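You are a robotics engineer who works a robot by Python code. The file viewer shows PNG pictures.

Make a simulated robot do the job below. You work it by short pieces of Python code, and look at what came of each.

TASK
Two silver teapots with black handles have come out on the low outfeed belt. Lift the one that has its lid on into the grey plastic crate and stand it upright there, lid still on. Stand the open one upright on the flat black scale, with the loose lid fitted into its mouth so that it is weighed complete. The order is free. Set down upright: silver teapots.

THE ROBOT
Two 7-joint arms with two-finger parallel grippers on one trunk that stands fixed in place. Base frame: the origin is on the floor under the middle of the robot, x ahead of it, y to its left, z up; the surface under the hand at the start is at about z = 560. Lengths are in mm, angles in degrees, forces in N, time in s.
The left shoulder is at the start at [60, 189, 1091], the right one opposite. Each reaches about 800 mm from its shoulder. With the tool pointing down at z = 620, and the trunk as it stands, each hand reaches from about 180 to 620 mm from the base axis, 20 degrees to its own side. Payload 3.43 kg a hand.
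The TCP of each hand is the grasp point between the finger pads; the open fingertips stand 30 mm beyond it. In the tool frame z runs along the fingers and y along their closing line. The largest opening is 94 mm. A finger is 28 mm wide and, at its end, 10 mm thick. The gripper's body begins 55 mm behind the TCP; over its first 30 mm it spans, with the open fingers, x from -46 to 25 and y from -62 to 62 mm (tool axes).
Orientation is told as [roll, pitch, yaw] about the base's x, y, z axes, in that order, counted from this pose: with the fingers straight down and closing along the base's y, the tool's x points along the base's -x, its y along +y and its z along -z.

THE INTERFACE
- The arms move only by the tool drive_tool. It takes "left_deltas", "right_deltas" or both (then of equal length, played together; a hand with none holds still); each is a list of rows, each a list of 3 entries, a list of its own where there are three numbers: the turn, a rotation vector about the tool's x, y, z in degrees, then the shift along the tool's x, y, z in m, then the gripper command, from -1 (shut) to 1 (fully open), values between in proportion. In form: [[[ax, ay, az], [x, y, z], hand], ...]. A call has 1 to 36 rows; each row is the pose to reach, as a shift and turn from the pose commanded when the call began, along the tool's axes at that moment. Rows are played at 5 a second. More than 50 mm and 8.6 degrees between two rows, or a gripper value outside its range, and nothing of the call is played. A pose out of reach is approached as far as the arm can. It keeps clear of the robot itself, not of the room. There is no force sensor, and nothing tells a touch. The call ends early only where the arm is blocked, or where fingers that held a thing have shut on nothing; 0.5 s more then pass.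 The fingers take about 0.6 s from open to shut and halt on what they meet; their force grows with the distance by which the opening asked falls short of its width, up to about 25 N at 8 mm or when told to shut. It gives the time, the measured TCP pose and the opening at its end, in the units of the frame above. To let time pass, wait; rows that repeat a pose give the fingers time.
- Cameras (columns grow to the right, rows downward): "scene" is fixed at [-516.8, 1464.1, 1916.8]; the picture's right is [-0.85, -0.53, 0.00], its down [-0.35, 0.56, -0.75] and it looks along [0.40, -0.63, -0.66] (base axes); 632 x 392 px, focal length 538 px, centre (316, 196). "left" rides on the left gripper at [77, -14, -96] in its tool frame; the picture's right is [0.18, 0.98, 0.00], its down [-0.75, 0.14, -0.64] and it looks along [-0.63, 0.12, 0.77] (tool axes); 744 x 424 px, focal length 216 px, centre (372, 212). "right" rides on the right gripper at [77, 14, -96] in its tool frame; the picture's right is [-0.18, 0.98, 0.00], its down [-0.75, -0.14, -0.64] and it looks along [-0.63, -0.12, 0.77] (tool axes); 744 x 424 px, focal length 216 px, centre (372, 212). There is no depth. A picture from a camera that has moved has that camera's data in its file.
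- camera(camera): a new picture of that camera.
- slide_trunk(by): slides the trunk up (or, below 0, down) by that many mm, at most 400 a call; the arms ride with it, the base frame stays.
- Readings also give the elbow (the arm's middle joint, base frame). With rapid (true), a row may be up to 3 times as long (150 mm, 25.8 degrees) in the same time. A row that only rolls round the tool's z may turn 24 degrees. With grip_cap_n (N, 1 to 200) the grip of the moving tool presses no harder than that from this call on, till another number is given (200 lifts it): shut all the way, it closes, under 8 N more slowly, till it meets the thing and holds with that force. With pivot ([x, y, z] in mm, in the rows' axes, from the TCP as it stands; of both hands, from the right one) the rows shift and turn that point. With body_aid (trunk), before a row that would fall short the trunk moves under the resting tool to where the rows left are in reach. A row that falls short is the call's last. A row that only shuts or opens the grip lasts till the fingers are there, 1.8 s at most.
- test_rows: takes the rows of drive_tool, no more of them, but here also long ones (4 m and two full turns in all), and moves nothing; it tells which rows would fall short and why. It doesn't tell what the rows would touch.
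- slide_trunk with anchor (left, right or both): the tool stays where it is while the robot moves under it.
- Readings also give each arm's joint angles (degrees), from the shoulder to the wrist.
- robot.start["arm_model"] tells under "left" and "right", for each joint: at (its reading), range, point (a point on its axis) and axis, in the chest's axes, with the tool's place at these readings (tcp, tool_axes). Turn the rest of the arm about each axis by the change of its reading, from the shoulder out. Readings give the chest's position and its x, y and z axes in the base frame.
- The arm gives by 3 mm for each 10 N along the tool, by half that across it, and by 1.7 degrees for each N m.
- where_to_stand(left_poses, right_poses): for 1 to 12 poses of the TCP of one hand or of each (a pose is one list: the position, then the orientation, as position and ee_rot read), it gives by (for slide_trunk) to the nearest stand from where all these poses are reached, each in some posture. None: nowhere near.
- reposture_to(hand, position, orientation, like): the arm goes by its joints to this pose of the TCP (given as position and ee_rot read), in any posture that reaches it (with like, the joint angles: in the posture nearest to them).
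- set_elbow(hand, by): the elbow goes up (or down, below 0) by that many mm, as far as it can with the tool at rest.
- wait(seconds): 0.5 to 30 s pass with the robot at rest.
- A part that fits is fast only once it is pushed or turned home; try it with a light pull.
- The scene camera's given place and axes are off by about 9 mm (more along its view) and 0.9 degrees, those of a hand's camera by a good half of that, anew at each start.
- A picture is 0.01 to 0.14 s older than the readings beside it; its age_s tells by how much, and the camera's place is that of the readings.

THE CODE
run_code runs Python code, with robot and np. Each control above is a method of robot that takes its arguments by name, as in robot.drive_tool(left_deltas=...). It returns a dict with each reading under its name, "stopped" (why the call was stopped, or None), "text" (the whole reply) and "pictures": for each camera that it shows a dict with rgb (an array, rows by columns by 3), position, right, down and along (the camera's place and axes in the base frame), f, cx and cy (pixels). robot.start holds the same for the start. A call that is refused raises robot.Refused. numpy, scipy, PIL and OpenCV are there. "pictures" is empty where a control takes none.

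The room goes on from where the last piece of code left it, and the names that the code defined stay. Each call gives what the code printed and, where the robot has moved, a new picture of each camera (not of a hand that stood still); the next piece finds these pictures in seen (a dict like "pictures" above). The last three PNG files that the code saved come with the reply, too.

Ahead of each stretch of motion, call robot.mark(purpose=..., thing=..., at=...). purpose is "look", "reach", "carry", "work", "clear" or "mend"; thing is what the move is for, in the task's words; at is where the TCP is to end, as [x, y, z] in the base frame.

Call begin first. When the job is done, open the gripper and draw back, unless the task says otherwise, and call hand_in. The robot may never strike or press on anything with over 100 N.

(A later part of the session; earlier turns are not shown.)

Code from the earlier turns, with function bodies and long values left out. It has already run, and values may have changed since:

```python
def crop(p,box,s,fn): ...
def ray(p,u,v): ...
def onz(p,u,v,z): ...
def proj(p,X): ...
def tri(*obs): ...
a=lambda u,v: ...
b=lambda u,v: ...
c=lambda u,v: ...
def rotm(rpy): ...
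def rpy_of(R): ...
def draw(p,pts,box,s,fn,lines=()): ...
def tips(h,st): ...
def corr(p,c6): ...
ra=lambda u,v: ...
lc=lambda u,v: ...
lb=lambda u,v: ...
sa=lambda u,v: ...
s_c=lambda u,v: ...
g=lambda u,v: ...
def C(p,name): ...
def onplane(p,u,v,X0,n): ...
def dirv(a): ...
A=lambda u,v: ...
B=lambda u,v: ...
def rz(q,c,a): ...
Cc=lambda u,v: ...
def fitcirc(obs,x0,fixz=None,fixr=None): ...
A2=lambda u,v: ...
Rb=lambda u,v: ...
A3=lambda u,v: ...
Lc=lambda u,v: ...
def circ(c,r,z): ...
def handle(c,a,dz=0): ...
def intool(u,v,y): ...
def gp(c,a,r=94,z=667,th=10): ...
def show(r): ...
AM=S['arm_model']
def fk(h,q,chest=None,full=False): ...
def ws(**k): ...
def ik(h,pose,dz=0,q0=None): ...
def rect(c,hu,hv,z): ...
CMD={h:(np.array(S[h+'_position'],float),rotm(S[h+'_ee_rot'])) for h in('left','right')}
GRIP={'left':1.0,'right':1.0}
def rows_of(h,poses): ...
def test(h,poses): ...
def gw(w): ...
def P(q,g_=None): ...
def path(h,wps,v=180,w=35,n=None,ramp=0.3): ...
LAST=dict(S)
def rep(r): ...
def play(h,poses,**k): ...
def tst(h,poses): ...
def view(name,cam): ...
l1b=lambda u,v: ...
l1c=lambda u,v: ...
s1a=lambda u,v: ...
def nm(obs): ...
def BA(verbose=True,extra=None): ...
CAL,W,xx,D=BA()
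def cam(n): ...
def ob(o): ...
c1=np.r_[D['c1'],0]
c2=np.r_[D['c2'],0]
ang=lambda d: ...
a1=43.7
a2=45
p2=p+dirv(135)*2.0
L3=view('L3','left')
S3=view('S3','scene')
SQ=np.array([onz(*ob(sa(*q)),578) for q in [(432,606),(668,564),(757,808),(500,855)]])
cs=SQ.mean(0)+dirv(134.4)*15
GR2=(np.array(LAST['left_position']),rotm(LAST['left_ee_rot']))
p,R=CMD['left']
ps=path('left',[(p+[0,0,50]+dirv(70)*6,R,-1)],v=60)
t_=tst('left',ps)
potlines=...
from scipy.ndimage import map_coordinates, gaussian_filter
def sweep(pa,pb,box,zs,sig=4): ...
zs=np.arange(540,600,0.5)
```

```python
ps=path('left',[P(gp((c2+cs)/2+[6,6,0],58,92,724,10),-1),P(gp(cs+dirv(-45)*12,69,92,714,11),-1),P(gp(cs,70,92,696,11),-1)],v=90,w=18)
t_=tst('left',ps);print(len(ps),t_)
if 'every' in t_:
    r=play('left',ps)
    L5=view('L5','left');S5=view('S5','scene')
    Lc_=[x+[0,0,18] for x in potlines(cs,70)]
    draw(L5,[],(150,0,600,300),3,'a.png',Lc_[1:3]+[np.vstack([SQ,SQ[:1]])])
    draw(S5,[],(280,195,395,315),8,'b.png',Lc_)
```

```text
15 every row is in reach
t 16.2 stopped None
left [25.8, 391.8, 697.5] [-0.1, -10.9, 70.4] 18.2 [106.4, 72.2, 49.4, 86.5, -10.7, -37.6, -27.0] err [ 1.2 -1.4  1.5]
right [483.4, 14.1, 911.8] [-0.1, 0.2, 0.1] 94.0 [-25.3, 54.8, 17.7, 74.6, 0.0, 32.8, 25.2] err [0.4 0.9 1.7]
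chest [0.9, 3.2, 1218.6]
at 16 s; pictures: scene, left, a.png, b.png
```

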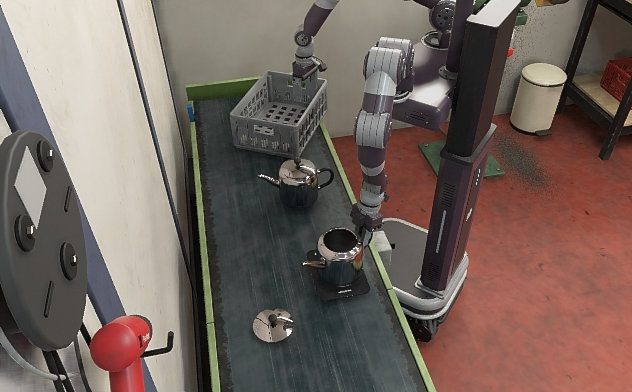

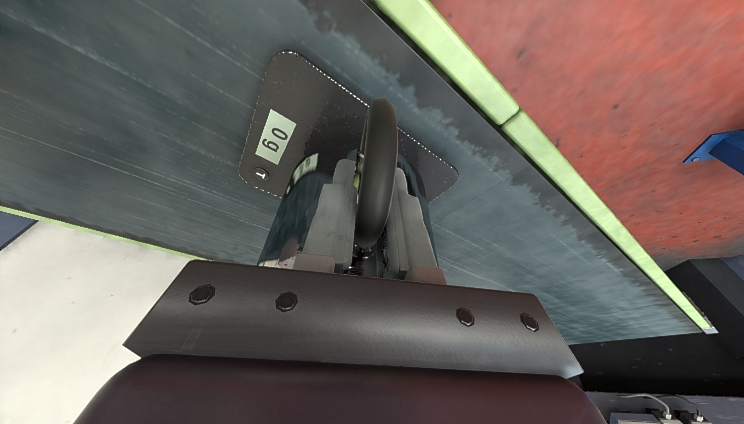

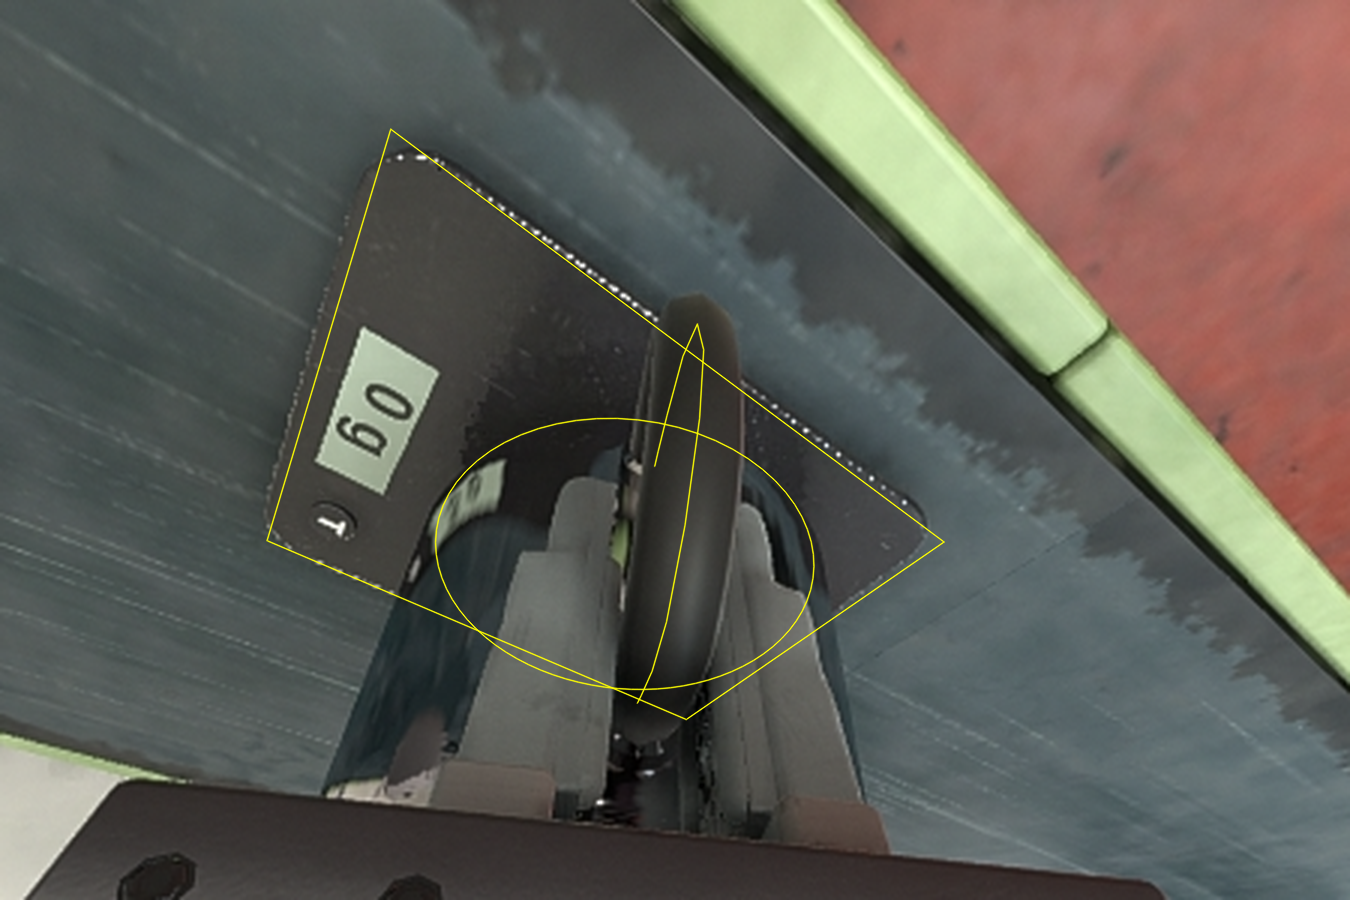

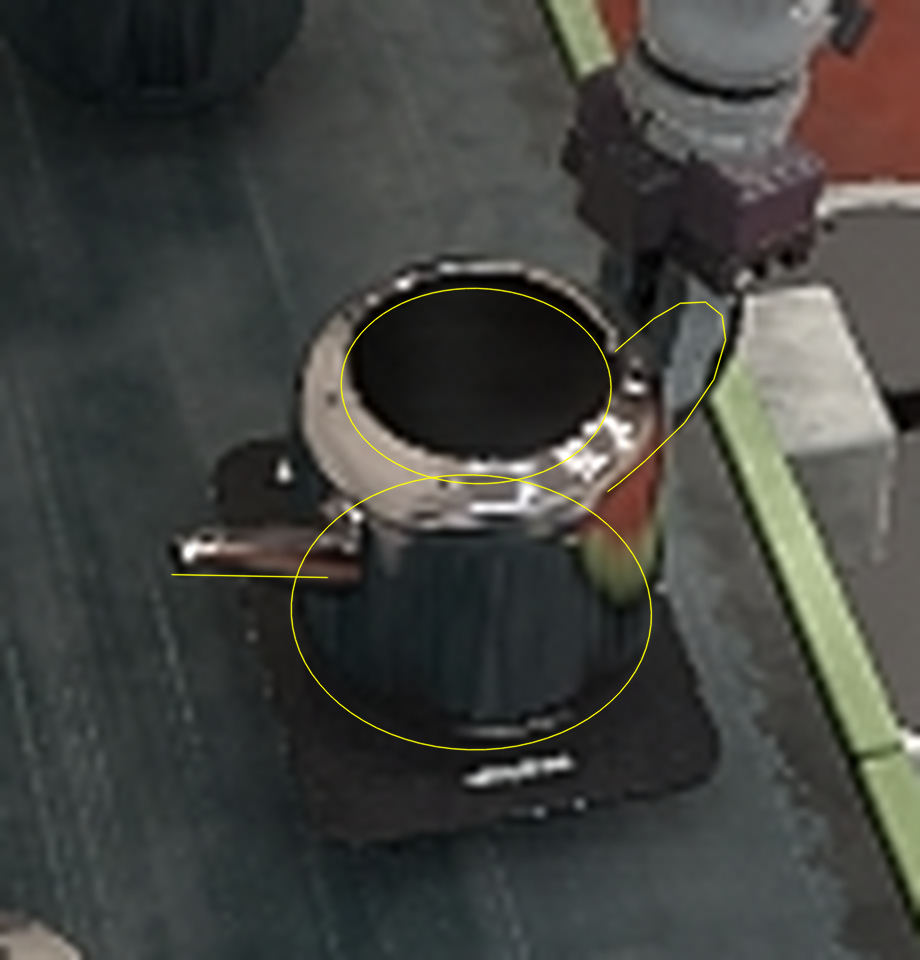

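```python
ps=path('left',[P(gp(cs,70,90.5,684.3,11),-1)],v=22)
r=play('left',ps)
L6=view('L6','left');S6=view('S6','scene')
crop(L6,(220,40,480,260),4,'a.png')
draw(S6,[],(280,195,395,315),6,'b.png',Lc_)
```

```text
t 17.2 stopped None
left [25.8, 393.1, 687.6] [0.0, -11.4, 70.3] 18.2 [106.4, 74.6, 48.9, 84.1, -10.9, -37.4, -26.8] err [ 0.7 -1.5  3.3]
right [483.4, 13.9, 911.8] [-0.1, 0.2, 0.1] 94.0 [-25.3, 54.9, 17.7, 74.6, 0.0, 32.8, 25.2] err [0.4 0.7 1.7]
chest [0.9, 2.9, 1218.7]
at 17 s; pictures: scene, left, a.png, b.png
```

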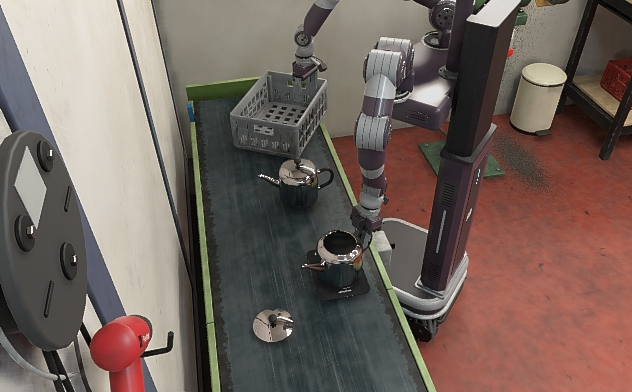

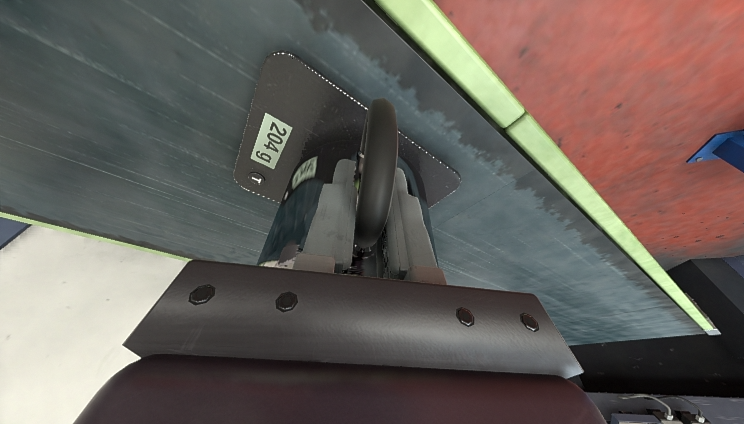

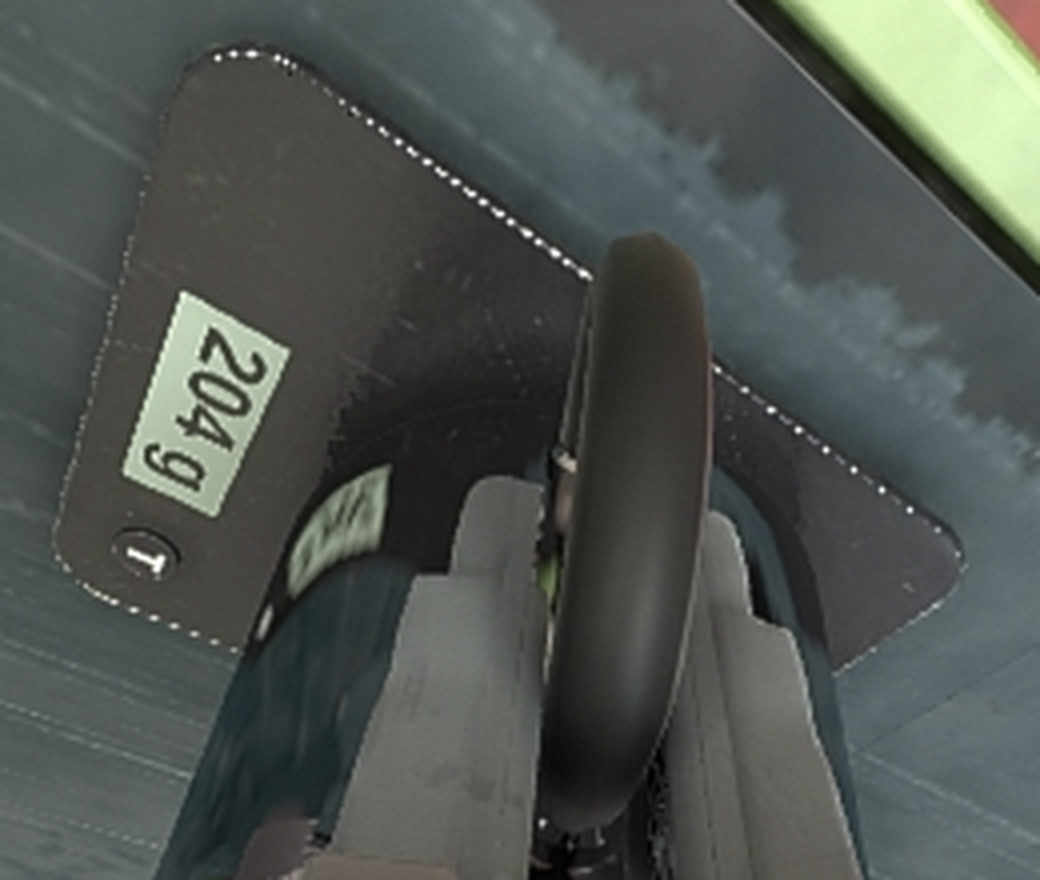

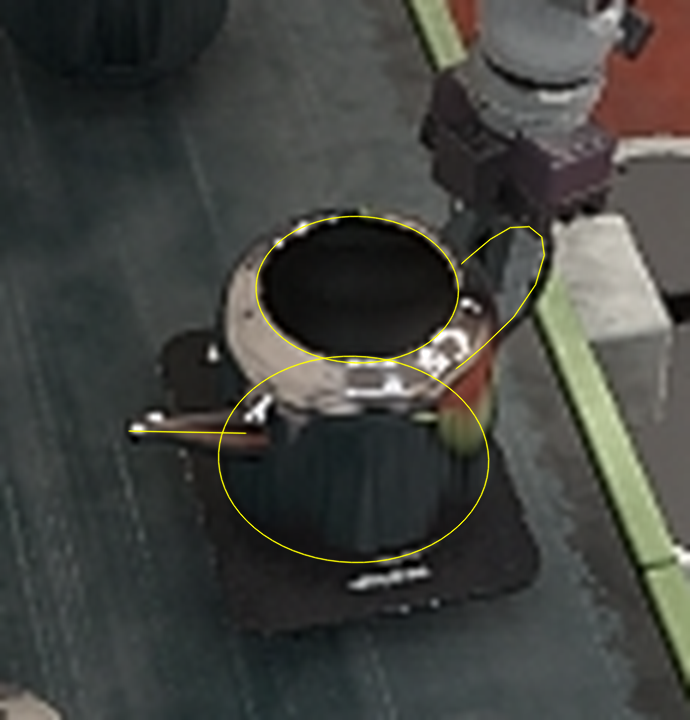

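```python
up=gp(cs,72,84,790,11)
robot.mark(purpose='clear',thing='open silver teapot',at=[float(x) for x in up[:3]])
p,R=CMD['left'];b_=dirv(250)
op=[(p,R,gw(20)),(p+b_*0.5,R,gw(30)),(p+b_*1.5,R,gw(42)),(p+b_*3+[0,0,1],R,gw(50))]
keep=(CMD['left'],GRIP['left']);CMD['left']=op[-1][:2];GRIP['left']=op[-1][2]
ps=op+path('left',[P(gp(cs,70,97,745,11),gw(60)),P(up,gw(70))],v=110)
CMD['left'],GRIP['left']=keep
t_=tst('left',ps);print(len(ps),t_)
if 'every' in t_:
    r=play('left',ps)
    L7=view('L7','left');S7=view('S7','scene')
    draw(L7,[],(150,0,600,300),3,'a.png',Lc_[:3])
    draw(S7,[],(280,195,395,315),8,'b.png',Lc_)
```

```text
11 every row is in reach
t 19.8 stopped None
left [31.7, 399.5, 791.7] [-0.1, -11.1, 71.9] 68.6 [103.8, 53.9, 48.1, 106.9, -9.5, -38.7, -24.0] err [ 1.6 -0.2  1.7]
right [483.4, 14.0, 911.7] [-0.1, 0.2, 0.1] 94.0 [-25.4, 54.4, 18.8, 73.8, 0.0, 33.0, 25.3] err [0.4 0.8 1.6]
chest [0.9, 2.7, 1218.9]
at 20 s; pictures: scene, left, a.png, b.png
```

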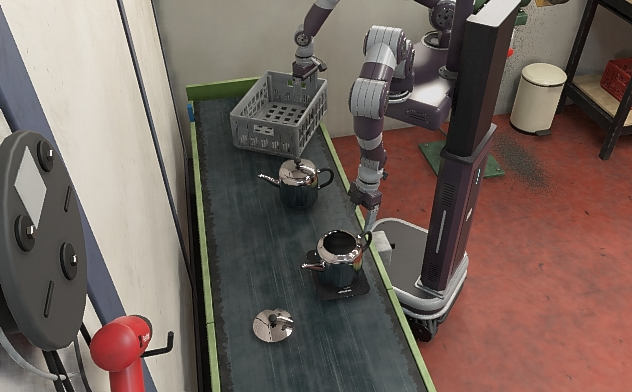

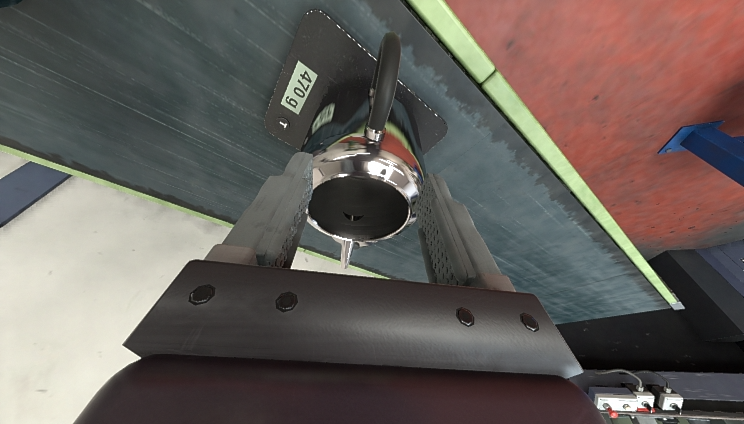

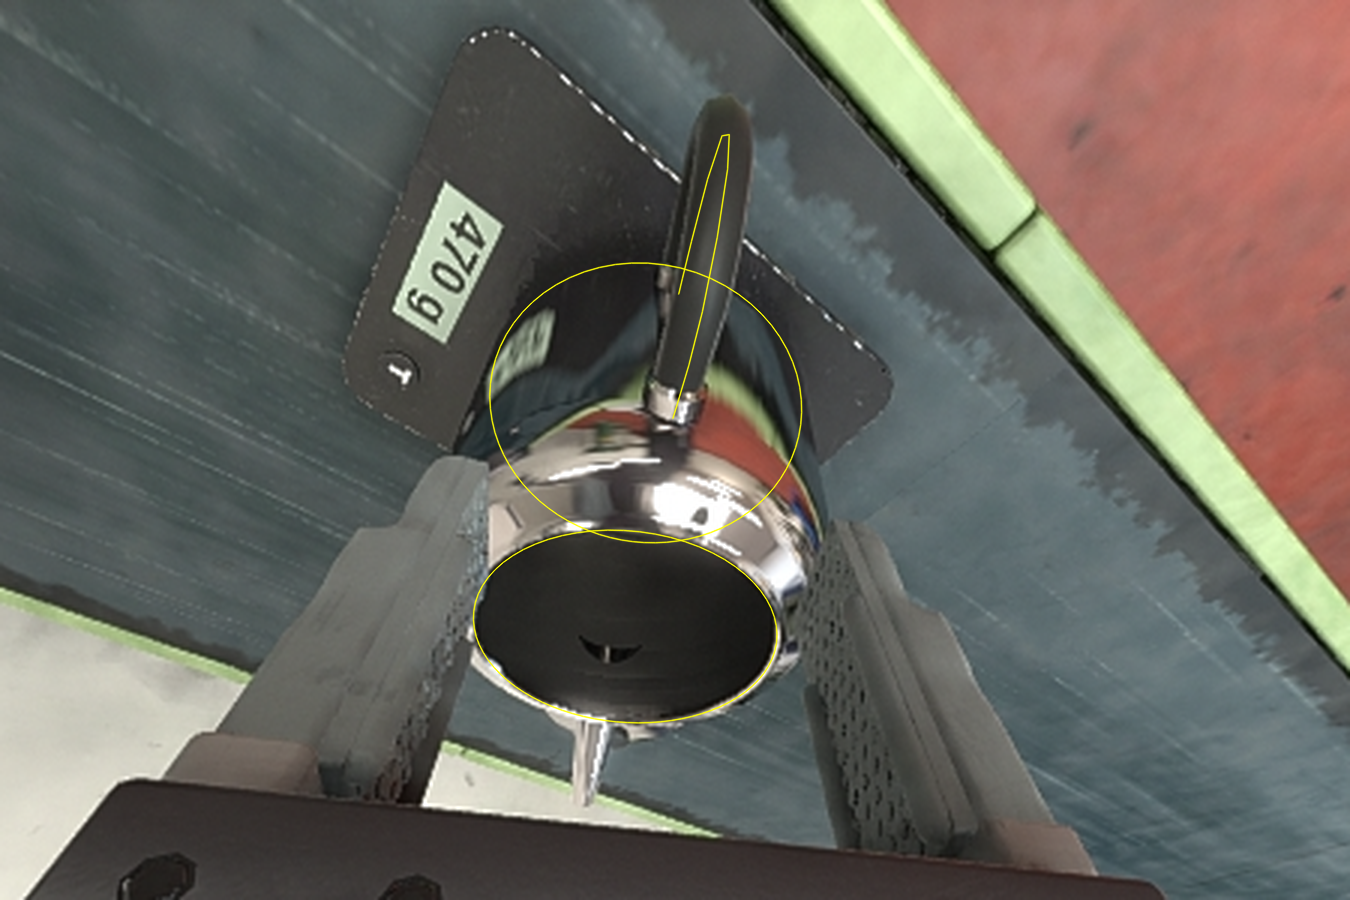

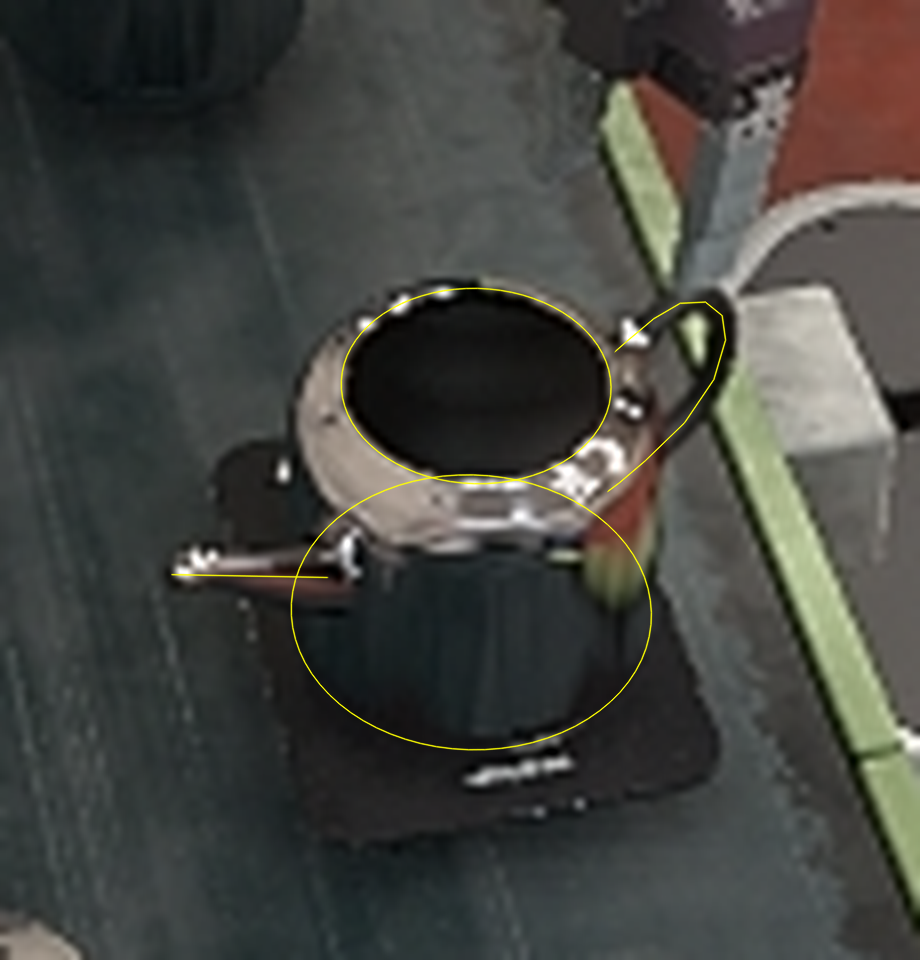

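```python
R1=view('R1','right')
hx,hy,hz,th,d1,d2=xx[25:31];eu,ev=dirv(th),dirv(th+90)
cc=np.array([hx,hy,0])+3.5*d1*eu+1.0*d2*ev;print(cc,th,hz)
CR=[rect(cc,200,150,729.5),rect(cc,190,140,729.5),rect(cc,190,140,566)]
HP=[np.array([hx,hy,hz])+i*d1*eu+j*d2*ev for i in range(8) for j in range(-1,4)]
draw(S7,HP,(220,60,345,215),7,'a.png',CR+[circ(c1,61.3,709),handle(c1,a1)])
draw(R1,HP,(170,90,450,280),5,'b.png',CR)
draw(cam('L0'),HP,(0,120,260,300),4.5,'c.png',CR)
```

```text
[ 718.3 -135.     0. ] -76.23559333533092 566.2833532611565
at 20 s; pictures: a.png, b.png, c.png
```

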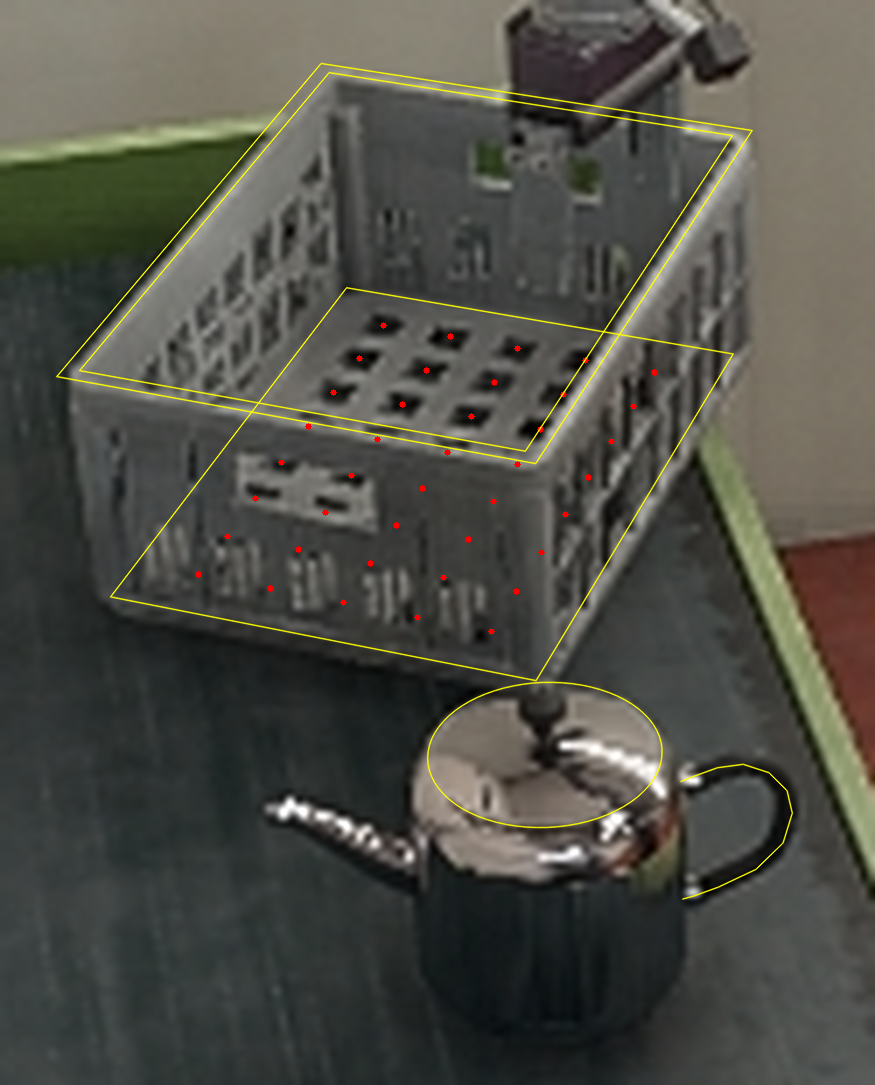

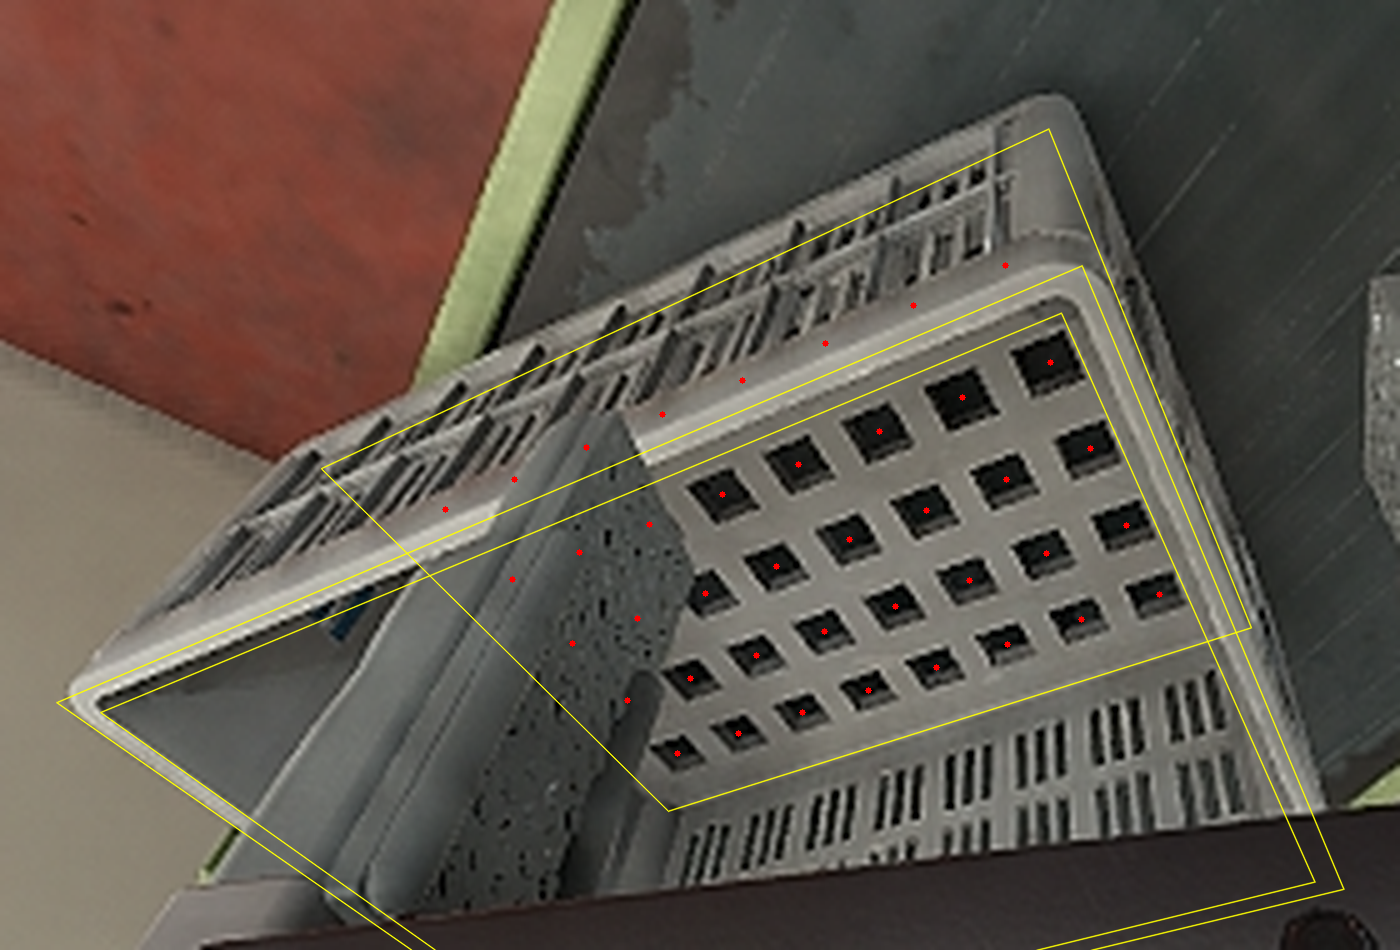

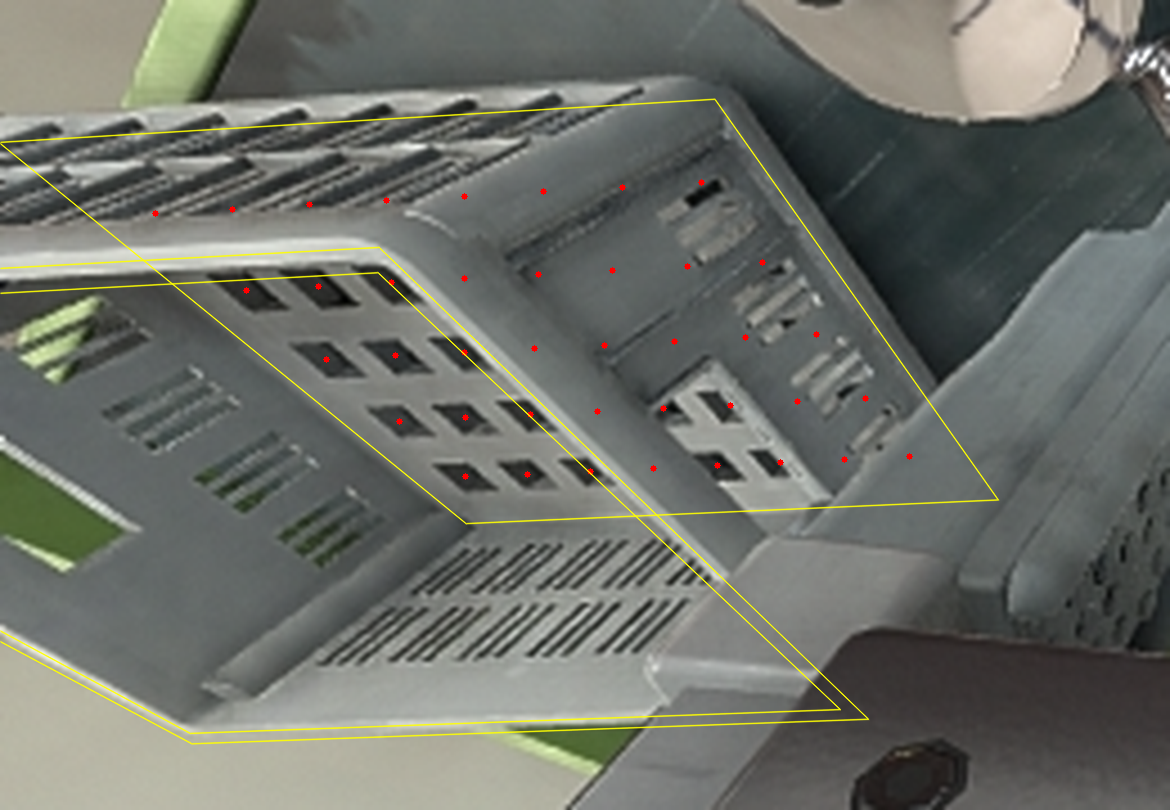

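```python
l0=lambda u,v:(cam('L0'),u/4.5,120+v/4.5);s7=lambda u,v:(S7,220+u/7,60+v/7);r1=lambda u,v:(R1,170+u/5,90+v/5)
print(tri(l0(717,405),s7(333,505),r1(969,580)),tri(l0(768,462),s7(262,492),r1(1006,645)),tri(l0(465,477),s7(385,326),r1(678,754)),tri(l0(527,474),s7(362,358),r1(740,733)))
print('camera box',[rz((cam('S2'),270+u/8,140+v/8),c2+dirv(-45)*4,45) for u,v in [(888,333),(912,298),(870,252),(848,305)]])
def planar(h,pose,shz):
    R=rotm(pose[3:]);w=np.array(pose[:3])-205*R[:,2];sh=np.array([60,189 if h=='left' else -189])
    d=w[:2]-sh;rho=np.linalg.norm(d);d=np.r_[d/rho,0];dz=w[2]-shz;best=-99
    for f in np.arange(90,200,1.):
        fv=d*np.sin(np.radians(f))+[0,0,np.cos(np.radians(f))]
        j6=np.degrees(np.arccos(fv@R[:,2]))
        if j6<=52: best=max(best,319-np.hypot(rho-278*np.sin(np.radians(f+3)),dz-278*np.cos(np.radians(f+3))))
    return round(best)
print(fk('right',AM['right']['at'],full=True)[2])
for ya,u0,v0,t_ in [(-40,15,-18,11),(-44,25,-18,14),(-46,25,-15,17),(-42,25,-25,14)]:
    ct=cc+u0*eu+v0*ev
    print(ya,u0,v0,t_,ct)
    for z in (684,770,865): print('  ',z,[(dz,round(ik('right',gp(ct,ya,93,z,t_),dz)[1])) for dz in (128,80,40,0,-40,-80,-120,-160,-200,-240)])
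for t_ in (10,15,20):
    for z in (620,700): print('lid',t_,z,[(dz,round(ik('left',[125,745,z,0,-t_,83],dz)[1])) for dz in (-80,-120,-160,-200,-240)])
```

```text
(array([742.1, -58.1, 575.6]), [0.1, 0.6, 0.5]) (array([790.3, -48. , 574.1]), [0.3, 0.4, 0.6]) (array([ 847.8, -258.7,  567.1]), [0.6, 1.4, 1.0]) (array([ 835.4, -214.9,  568.9]), [0.9, 1.4, 0.8])
camera box [array([195.5, 754.5]), array([204.9, 772. ]), array([184.5, 800.6]), array([176.6, 773.5])]
[[  60.5 -188.7  990.7]
 [  60.5 -188.7 1090.7]
 [ 151.4 -145.6 1213.6]
 [ 285.2  -81.8 1280.2]
 [ 363.   -44.8 1244.4]
 [ 481.6   11.6 1115.7]
 [ 481.7   11.6 1045.7]]
-40 15 -18 11 [ 704.4 -153.9    0. ]
   684 [(128, 43), (80, 24), (40, 10), (0, 0), (-40, 0), (-80, 0), (-120, 0), (-160, 0), (-200, 2), (-240, 9)]
   770 [(128, 11), (80, 0), (40, 0), (0, 0), (-40, 0), (-80, 0), (-120, 3), (-160, 10), (-200, 18), (-240, 28)]
   865 [(128, 0), (80, 0), (40, 0), (0, 0), (-40, 5), (-80, 13), (-120, 22), (-160, 32), (-200, 43), (-240, 55)]
-44 25 -18 14 [ 706.7 -163.6    0. ]
   684 [(128, 45), (80, 26), (40, 12), (0, 1), (-40, 0), (-80, 0), (-120, 0), (-160, 0), (-200, 2), (-240, 8)]
   770 [(128, 13), (80, 0), (40, 0), (0, 0), (-40, 0), (-80, 0), (-120, 3), (-160, 9), (-200, 17), (-240, 27)]
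   865 [(128, 0), (80, 0), (40, 0), (0, 0), (-40, 5), (-80, 12), (-120, 21), (-160, 31), (-200, 42), (-240, 54)]
-46 25 -15 17 [ 709.6 -162.9    0. ]
   684 [(128, 48), (80, 28), (40, 15), (0, 3), (-40, 0), (-80, 0), (-120, 0), (-160, 0), (-200, 2), (-240, 8)]
   770 [(128, 15), (80, 2), (40, 0), (0, 0), (-40, 0), (-80, 0), (-120, 2), (-160, 9), (-200, 17), (-240, 26)]
   865 [(128, 0), (80, 0), (40, 0), (0, 0), (-40, 5), (-80, 12), (-120, 20), (-160, 30), (-200, 41), (-240, 52)]
-42 25 -25 14 [ 699.9 -165.2    0. ]
   684 [(128, 38), (80, 18), (40, 5), (0, 0), (-40, 0), (-80, 0), (-120, 0), (-160, 0), (-200, 0), (-240, 3)]
   770 [(128, 5), (80, 0), (40, 0), (0, 0), (-40, 0), (-80, 0), (-120, 0), (-160, 4), (-200, 12), (-240, 22)]
   865 [(128, 0), (80, 0), (40, 0), (0, 0), (-40, 0), (-80, 7), (-120, 16), (-160, 26), (-200, 37), (-240, 49)]
lid 10 620 [(-80, 0), (-120, 0), (-160, 0), (-200, 0), (-240, 0)]
lid 10 700 [(-80, 0), (-120, 0), (-160, 0), (-200, 0), (-240, 0)]
lid 15 620 [(-80, 0), (-120, 0), (-160, 0), (-200, 0), (-240, 0)]
lid 15 700 [(-80, 0), (-120, 0), (-160, 0), (-200, 0), (-240, 0)]
lid 20 620 [(-80, 0), (-120, 0), (-160, 0), (-200, 0), (-240, 0)]
lid 20 700 [(-80, 0), (-120, 0), (-160, 0), (-200, 0), (-240, 0)]
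at 20 s; pictures: none, as the robot has not moved
```

```python
shL=np.array([60,190,0.]);cl=np.r_[D['cl'],0];al=ang(cl-shL);print(al,np.linalg.norm(cl-shL))
def lp(rho,z,t_): return list(shL+dirv(al)*rho+[0,0,z])+[0,-t_,al]
ps=path('left',[P(lp(330,803,13),gw(65)),P(lp(400,803,14),gw(62)),P(lp(500,785,15),gw(60))],v=170)
t_=tst('left',ps);print(len(ps),t_)
ct=cc+25*eu-20*ev
print(test('right',[gp(c1,a1,100,750,11),gp(c1,a1,93,672,11),gp(c1,a1,93,800,14),gp(np.array([560,100,0.]),10,93,865,14),gp(ct,-43,93,865,14)]))
if 'every' in t_:
    robot.mark(purpose='reach',thing='loose lid',at=[float(x) for x in lp(500,785,15)[:3]])
    r=play('left',ps)
    L8=view('L8','left')
    draw(L8,[W['knob2']],(250,20,500,220),5,'a.png',[circ(cl,61.3,570)])
```

```text
83.3881997059916 563.1533613495875
13 every row is in reach
every row is in reach
t 22.8 stopped None
left [117.0, 686.0, 784.4] [0.1, -15.1, 83.5] 59.3 [83.5, 74.2, 18.0, 65.3, -0.1, 7.3, 0.1] err [-0.6 -0.7 -0.6]
right [483.7, 13.9, 911.6] [-0.1, 0.2, 0.1] 94.0 [-25.3, 54.3, 18.9, 73.9, 0.1, 32.9, 25.2] err [0.7 0.7 1.5]
chest [1.4, 3.5, 1218.9]
at 23 s; pictures: scene, left, a.png
```

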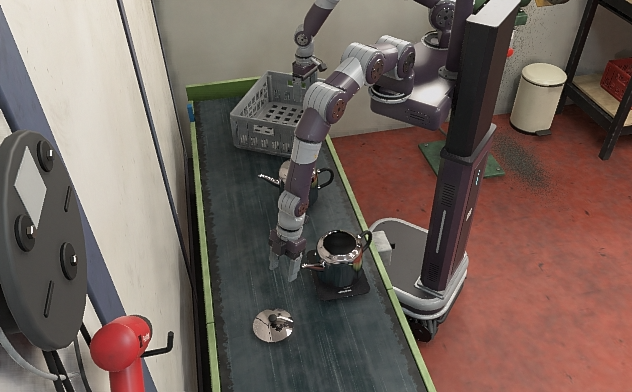

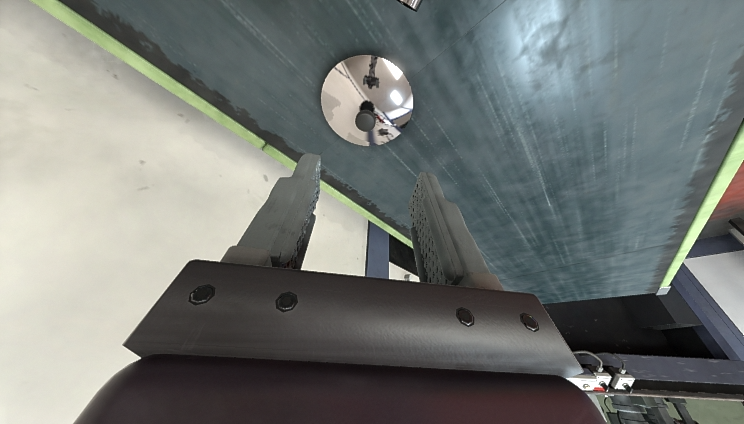

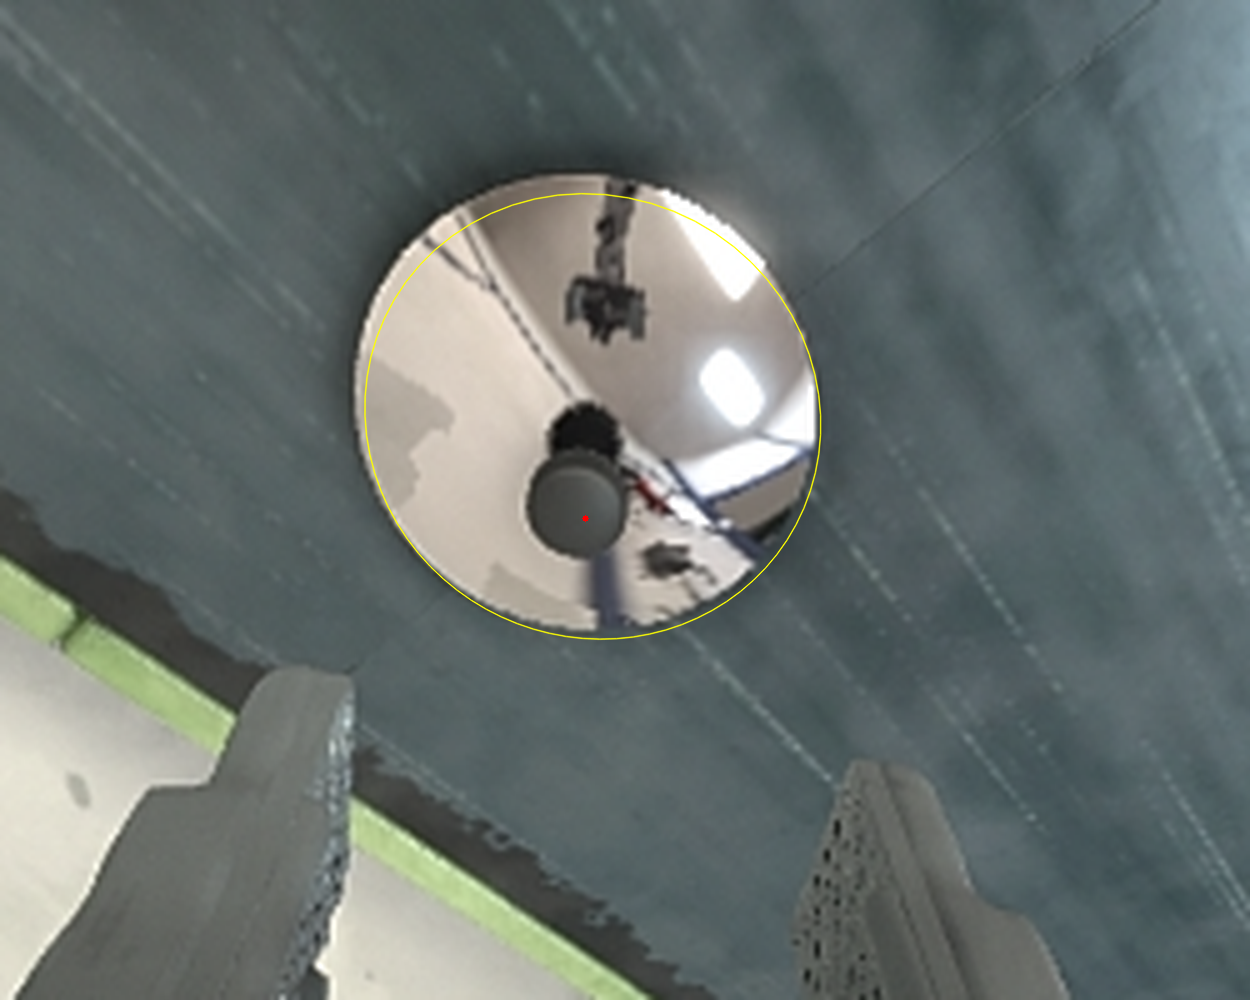

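```python
G1=gp(c1,a1,93,671,11)
robot.mark(purpose='reach',thing='silver teapot with its lid on (handle)',at=[float(x) for x in G1[:3]])
ps=path('right',[P([345,122,815,0,-8.5,34],gw(62)),P(gp(c1,a1,102,745,11),gw(48))],v=170)
t_=tst('right',ps);print(len(ps),t_)
if 'every' in t_:
    r=play('right',ps)
    R2=view('R2','right');S9=view('S9','scene')
    Ls=[circ(c1,73,575),circ(c1,73,680),circ(c1,61.3,709),handle(c1,a1)]
    draw(R2,[W['knob1']]+HP,(0,0,744,330),2.4,'a.png',Ls)
    draw(R2,[W['knob1']],(260,20,500,290),4,'b.png',Ls)
```

```text
12 every row is in reach
t 26.3 stopped None
left [116.5, 686.1, 784.3] [0.0, -15.1, 83.5] 59.3 [83.5, 74.1, 18.1, 65.5, -0.1, 7.0, 0.1] err [-1.1 -0.6 -0.7]
right [315.2, 148.4, 745.6] [-0.2, -11.3, 43.3] 48.4 [-53.9, 63.8, 47.2, 54.2, -31.7, 4.1, 41.9] err [ 1.8 -0.9  0.6]
chest [0.6, 4.3, 1219.2]
at 26 s; pictures: scene, right, a.png, b.png
```

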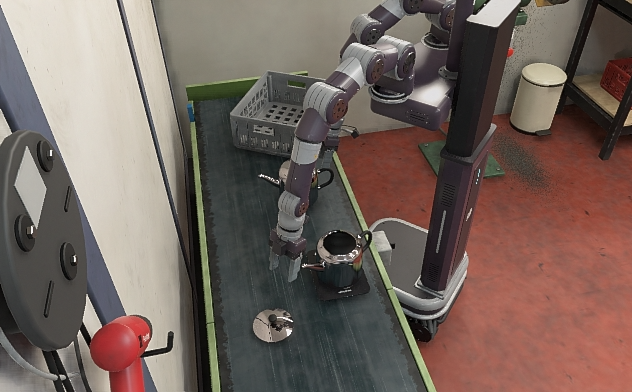

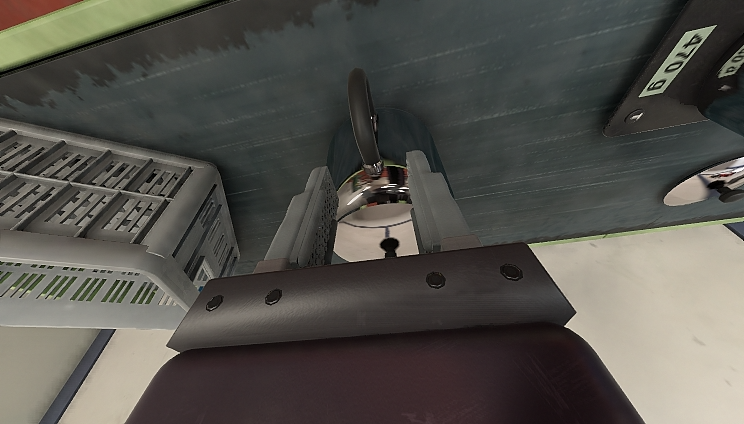

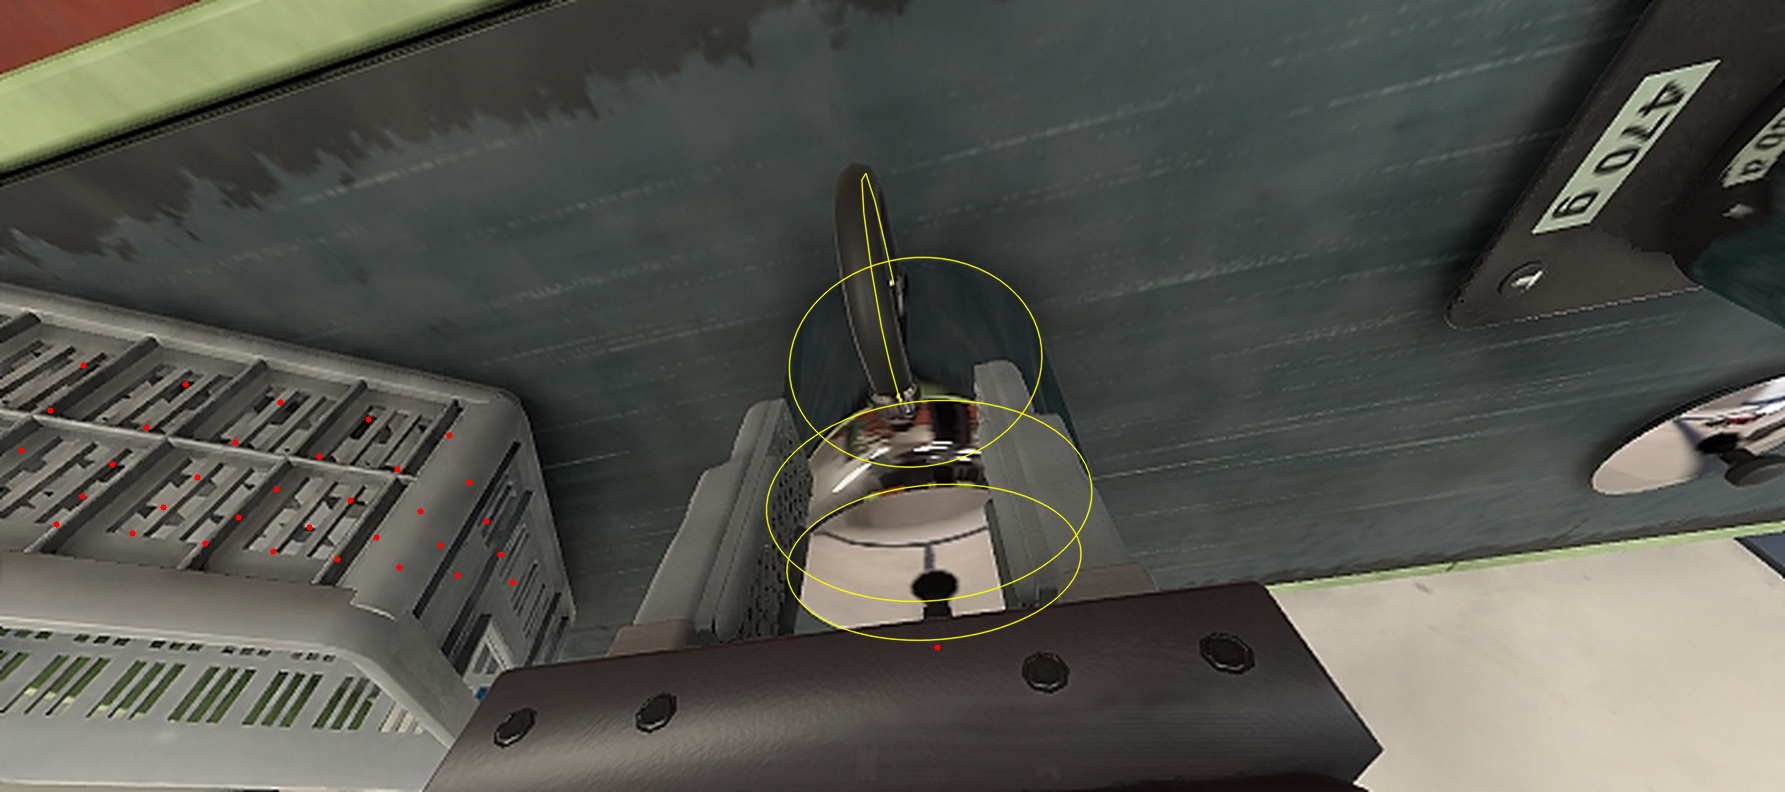

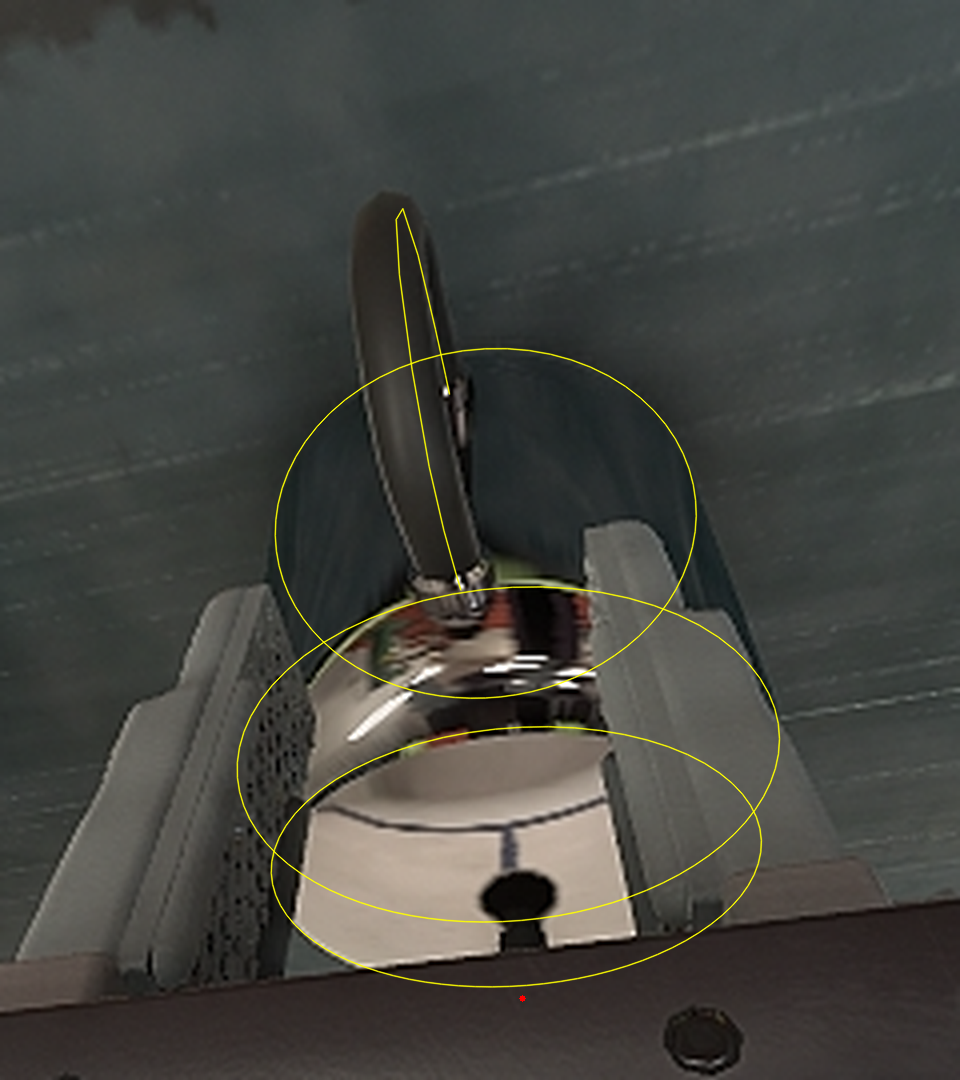

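```python
print([ang(c1-onz(R2,260+u/4,20+v/4,z)) for u,v,z in [(452,590,679),(420,480,684),(392,330,680)]])
a1=44.7
off=np.array([-1.0,0.7,0])
G1=gp(c1+off,a1,91.5,670.5,11)
ps=path('right',[P(gp(c1+off,a1,95,700,11),gw(44)),P(G1,gw(44))],v=65)
t_=tst('right',ps);print(len(ps),t_)
if 'every' in t_:
    r=play('right',ps)
    R3=view('R3','right');S10=view('S10','scene')
    Ls=[circ(c1,73,575),handle(c1,a1)]
    draw(R3,[],(250,60,500,300),4,'a.png',Ls)
    draw(S10,tips('right',LAST),(255,110,365,225),8,'b.png',[circ(c1,61.3,709)])
    d=np.array(LAST['right_position'])-c1;print(d@dirv(a1+180),d@dirv(a1+90))
```

```text
[np.float64(44.990998995578146), np.float64(44.868945407613374), np.float64(44.274383261433854)]
9 every row is in reach
t 28.5 stopped None
left [116.5, 686.2, 784.3] [0.0, -15.1, 83.5] 59.3 [83.5, 74.1, 18.1, 65.5, -0.1, 7.0, 0.1] err [-1.1 -0.5 -0.7]
right [321.3, 153.8, 670.3] [0.0, -11.2, 44.5] 45.7 [-53.3, 88.3, 26.7, 50.5, -25.2, 3.7, 33.7] err [ 0.2 -2.3 -0.2]
chest [0.7, 4.4, 1219.2]
93.24413140716055 -0.5692052246860508
at 28 s; pictures: scene, right, a.png, b.png
```

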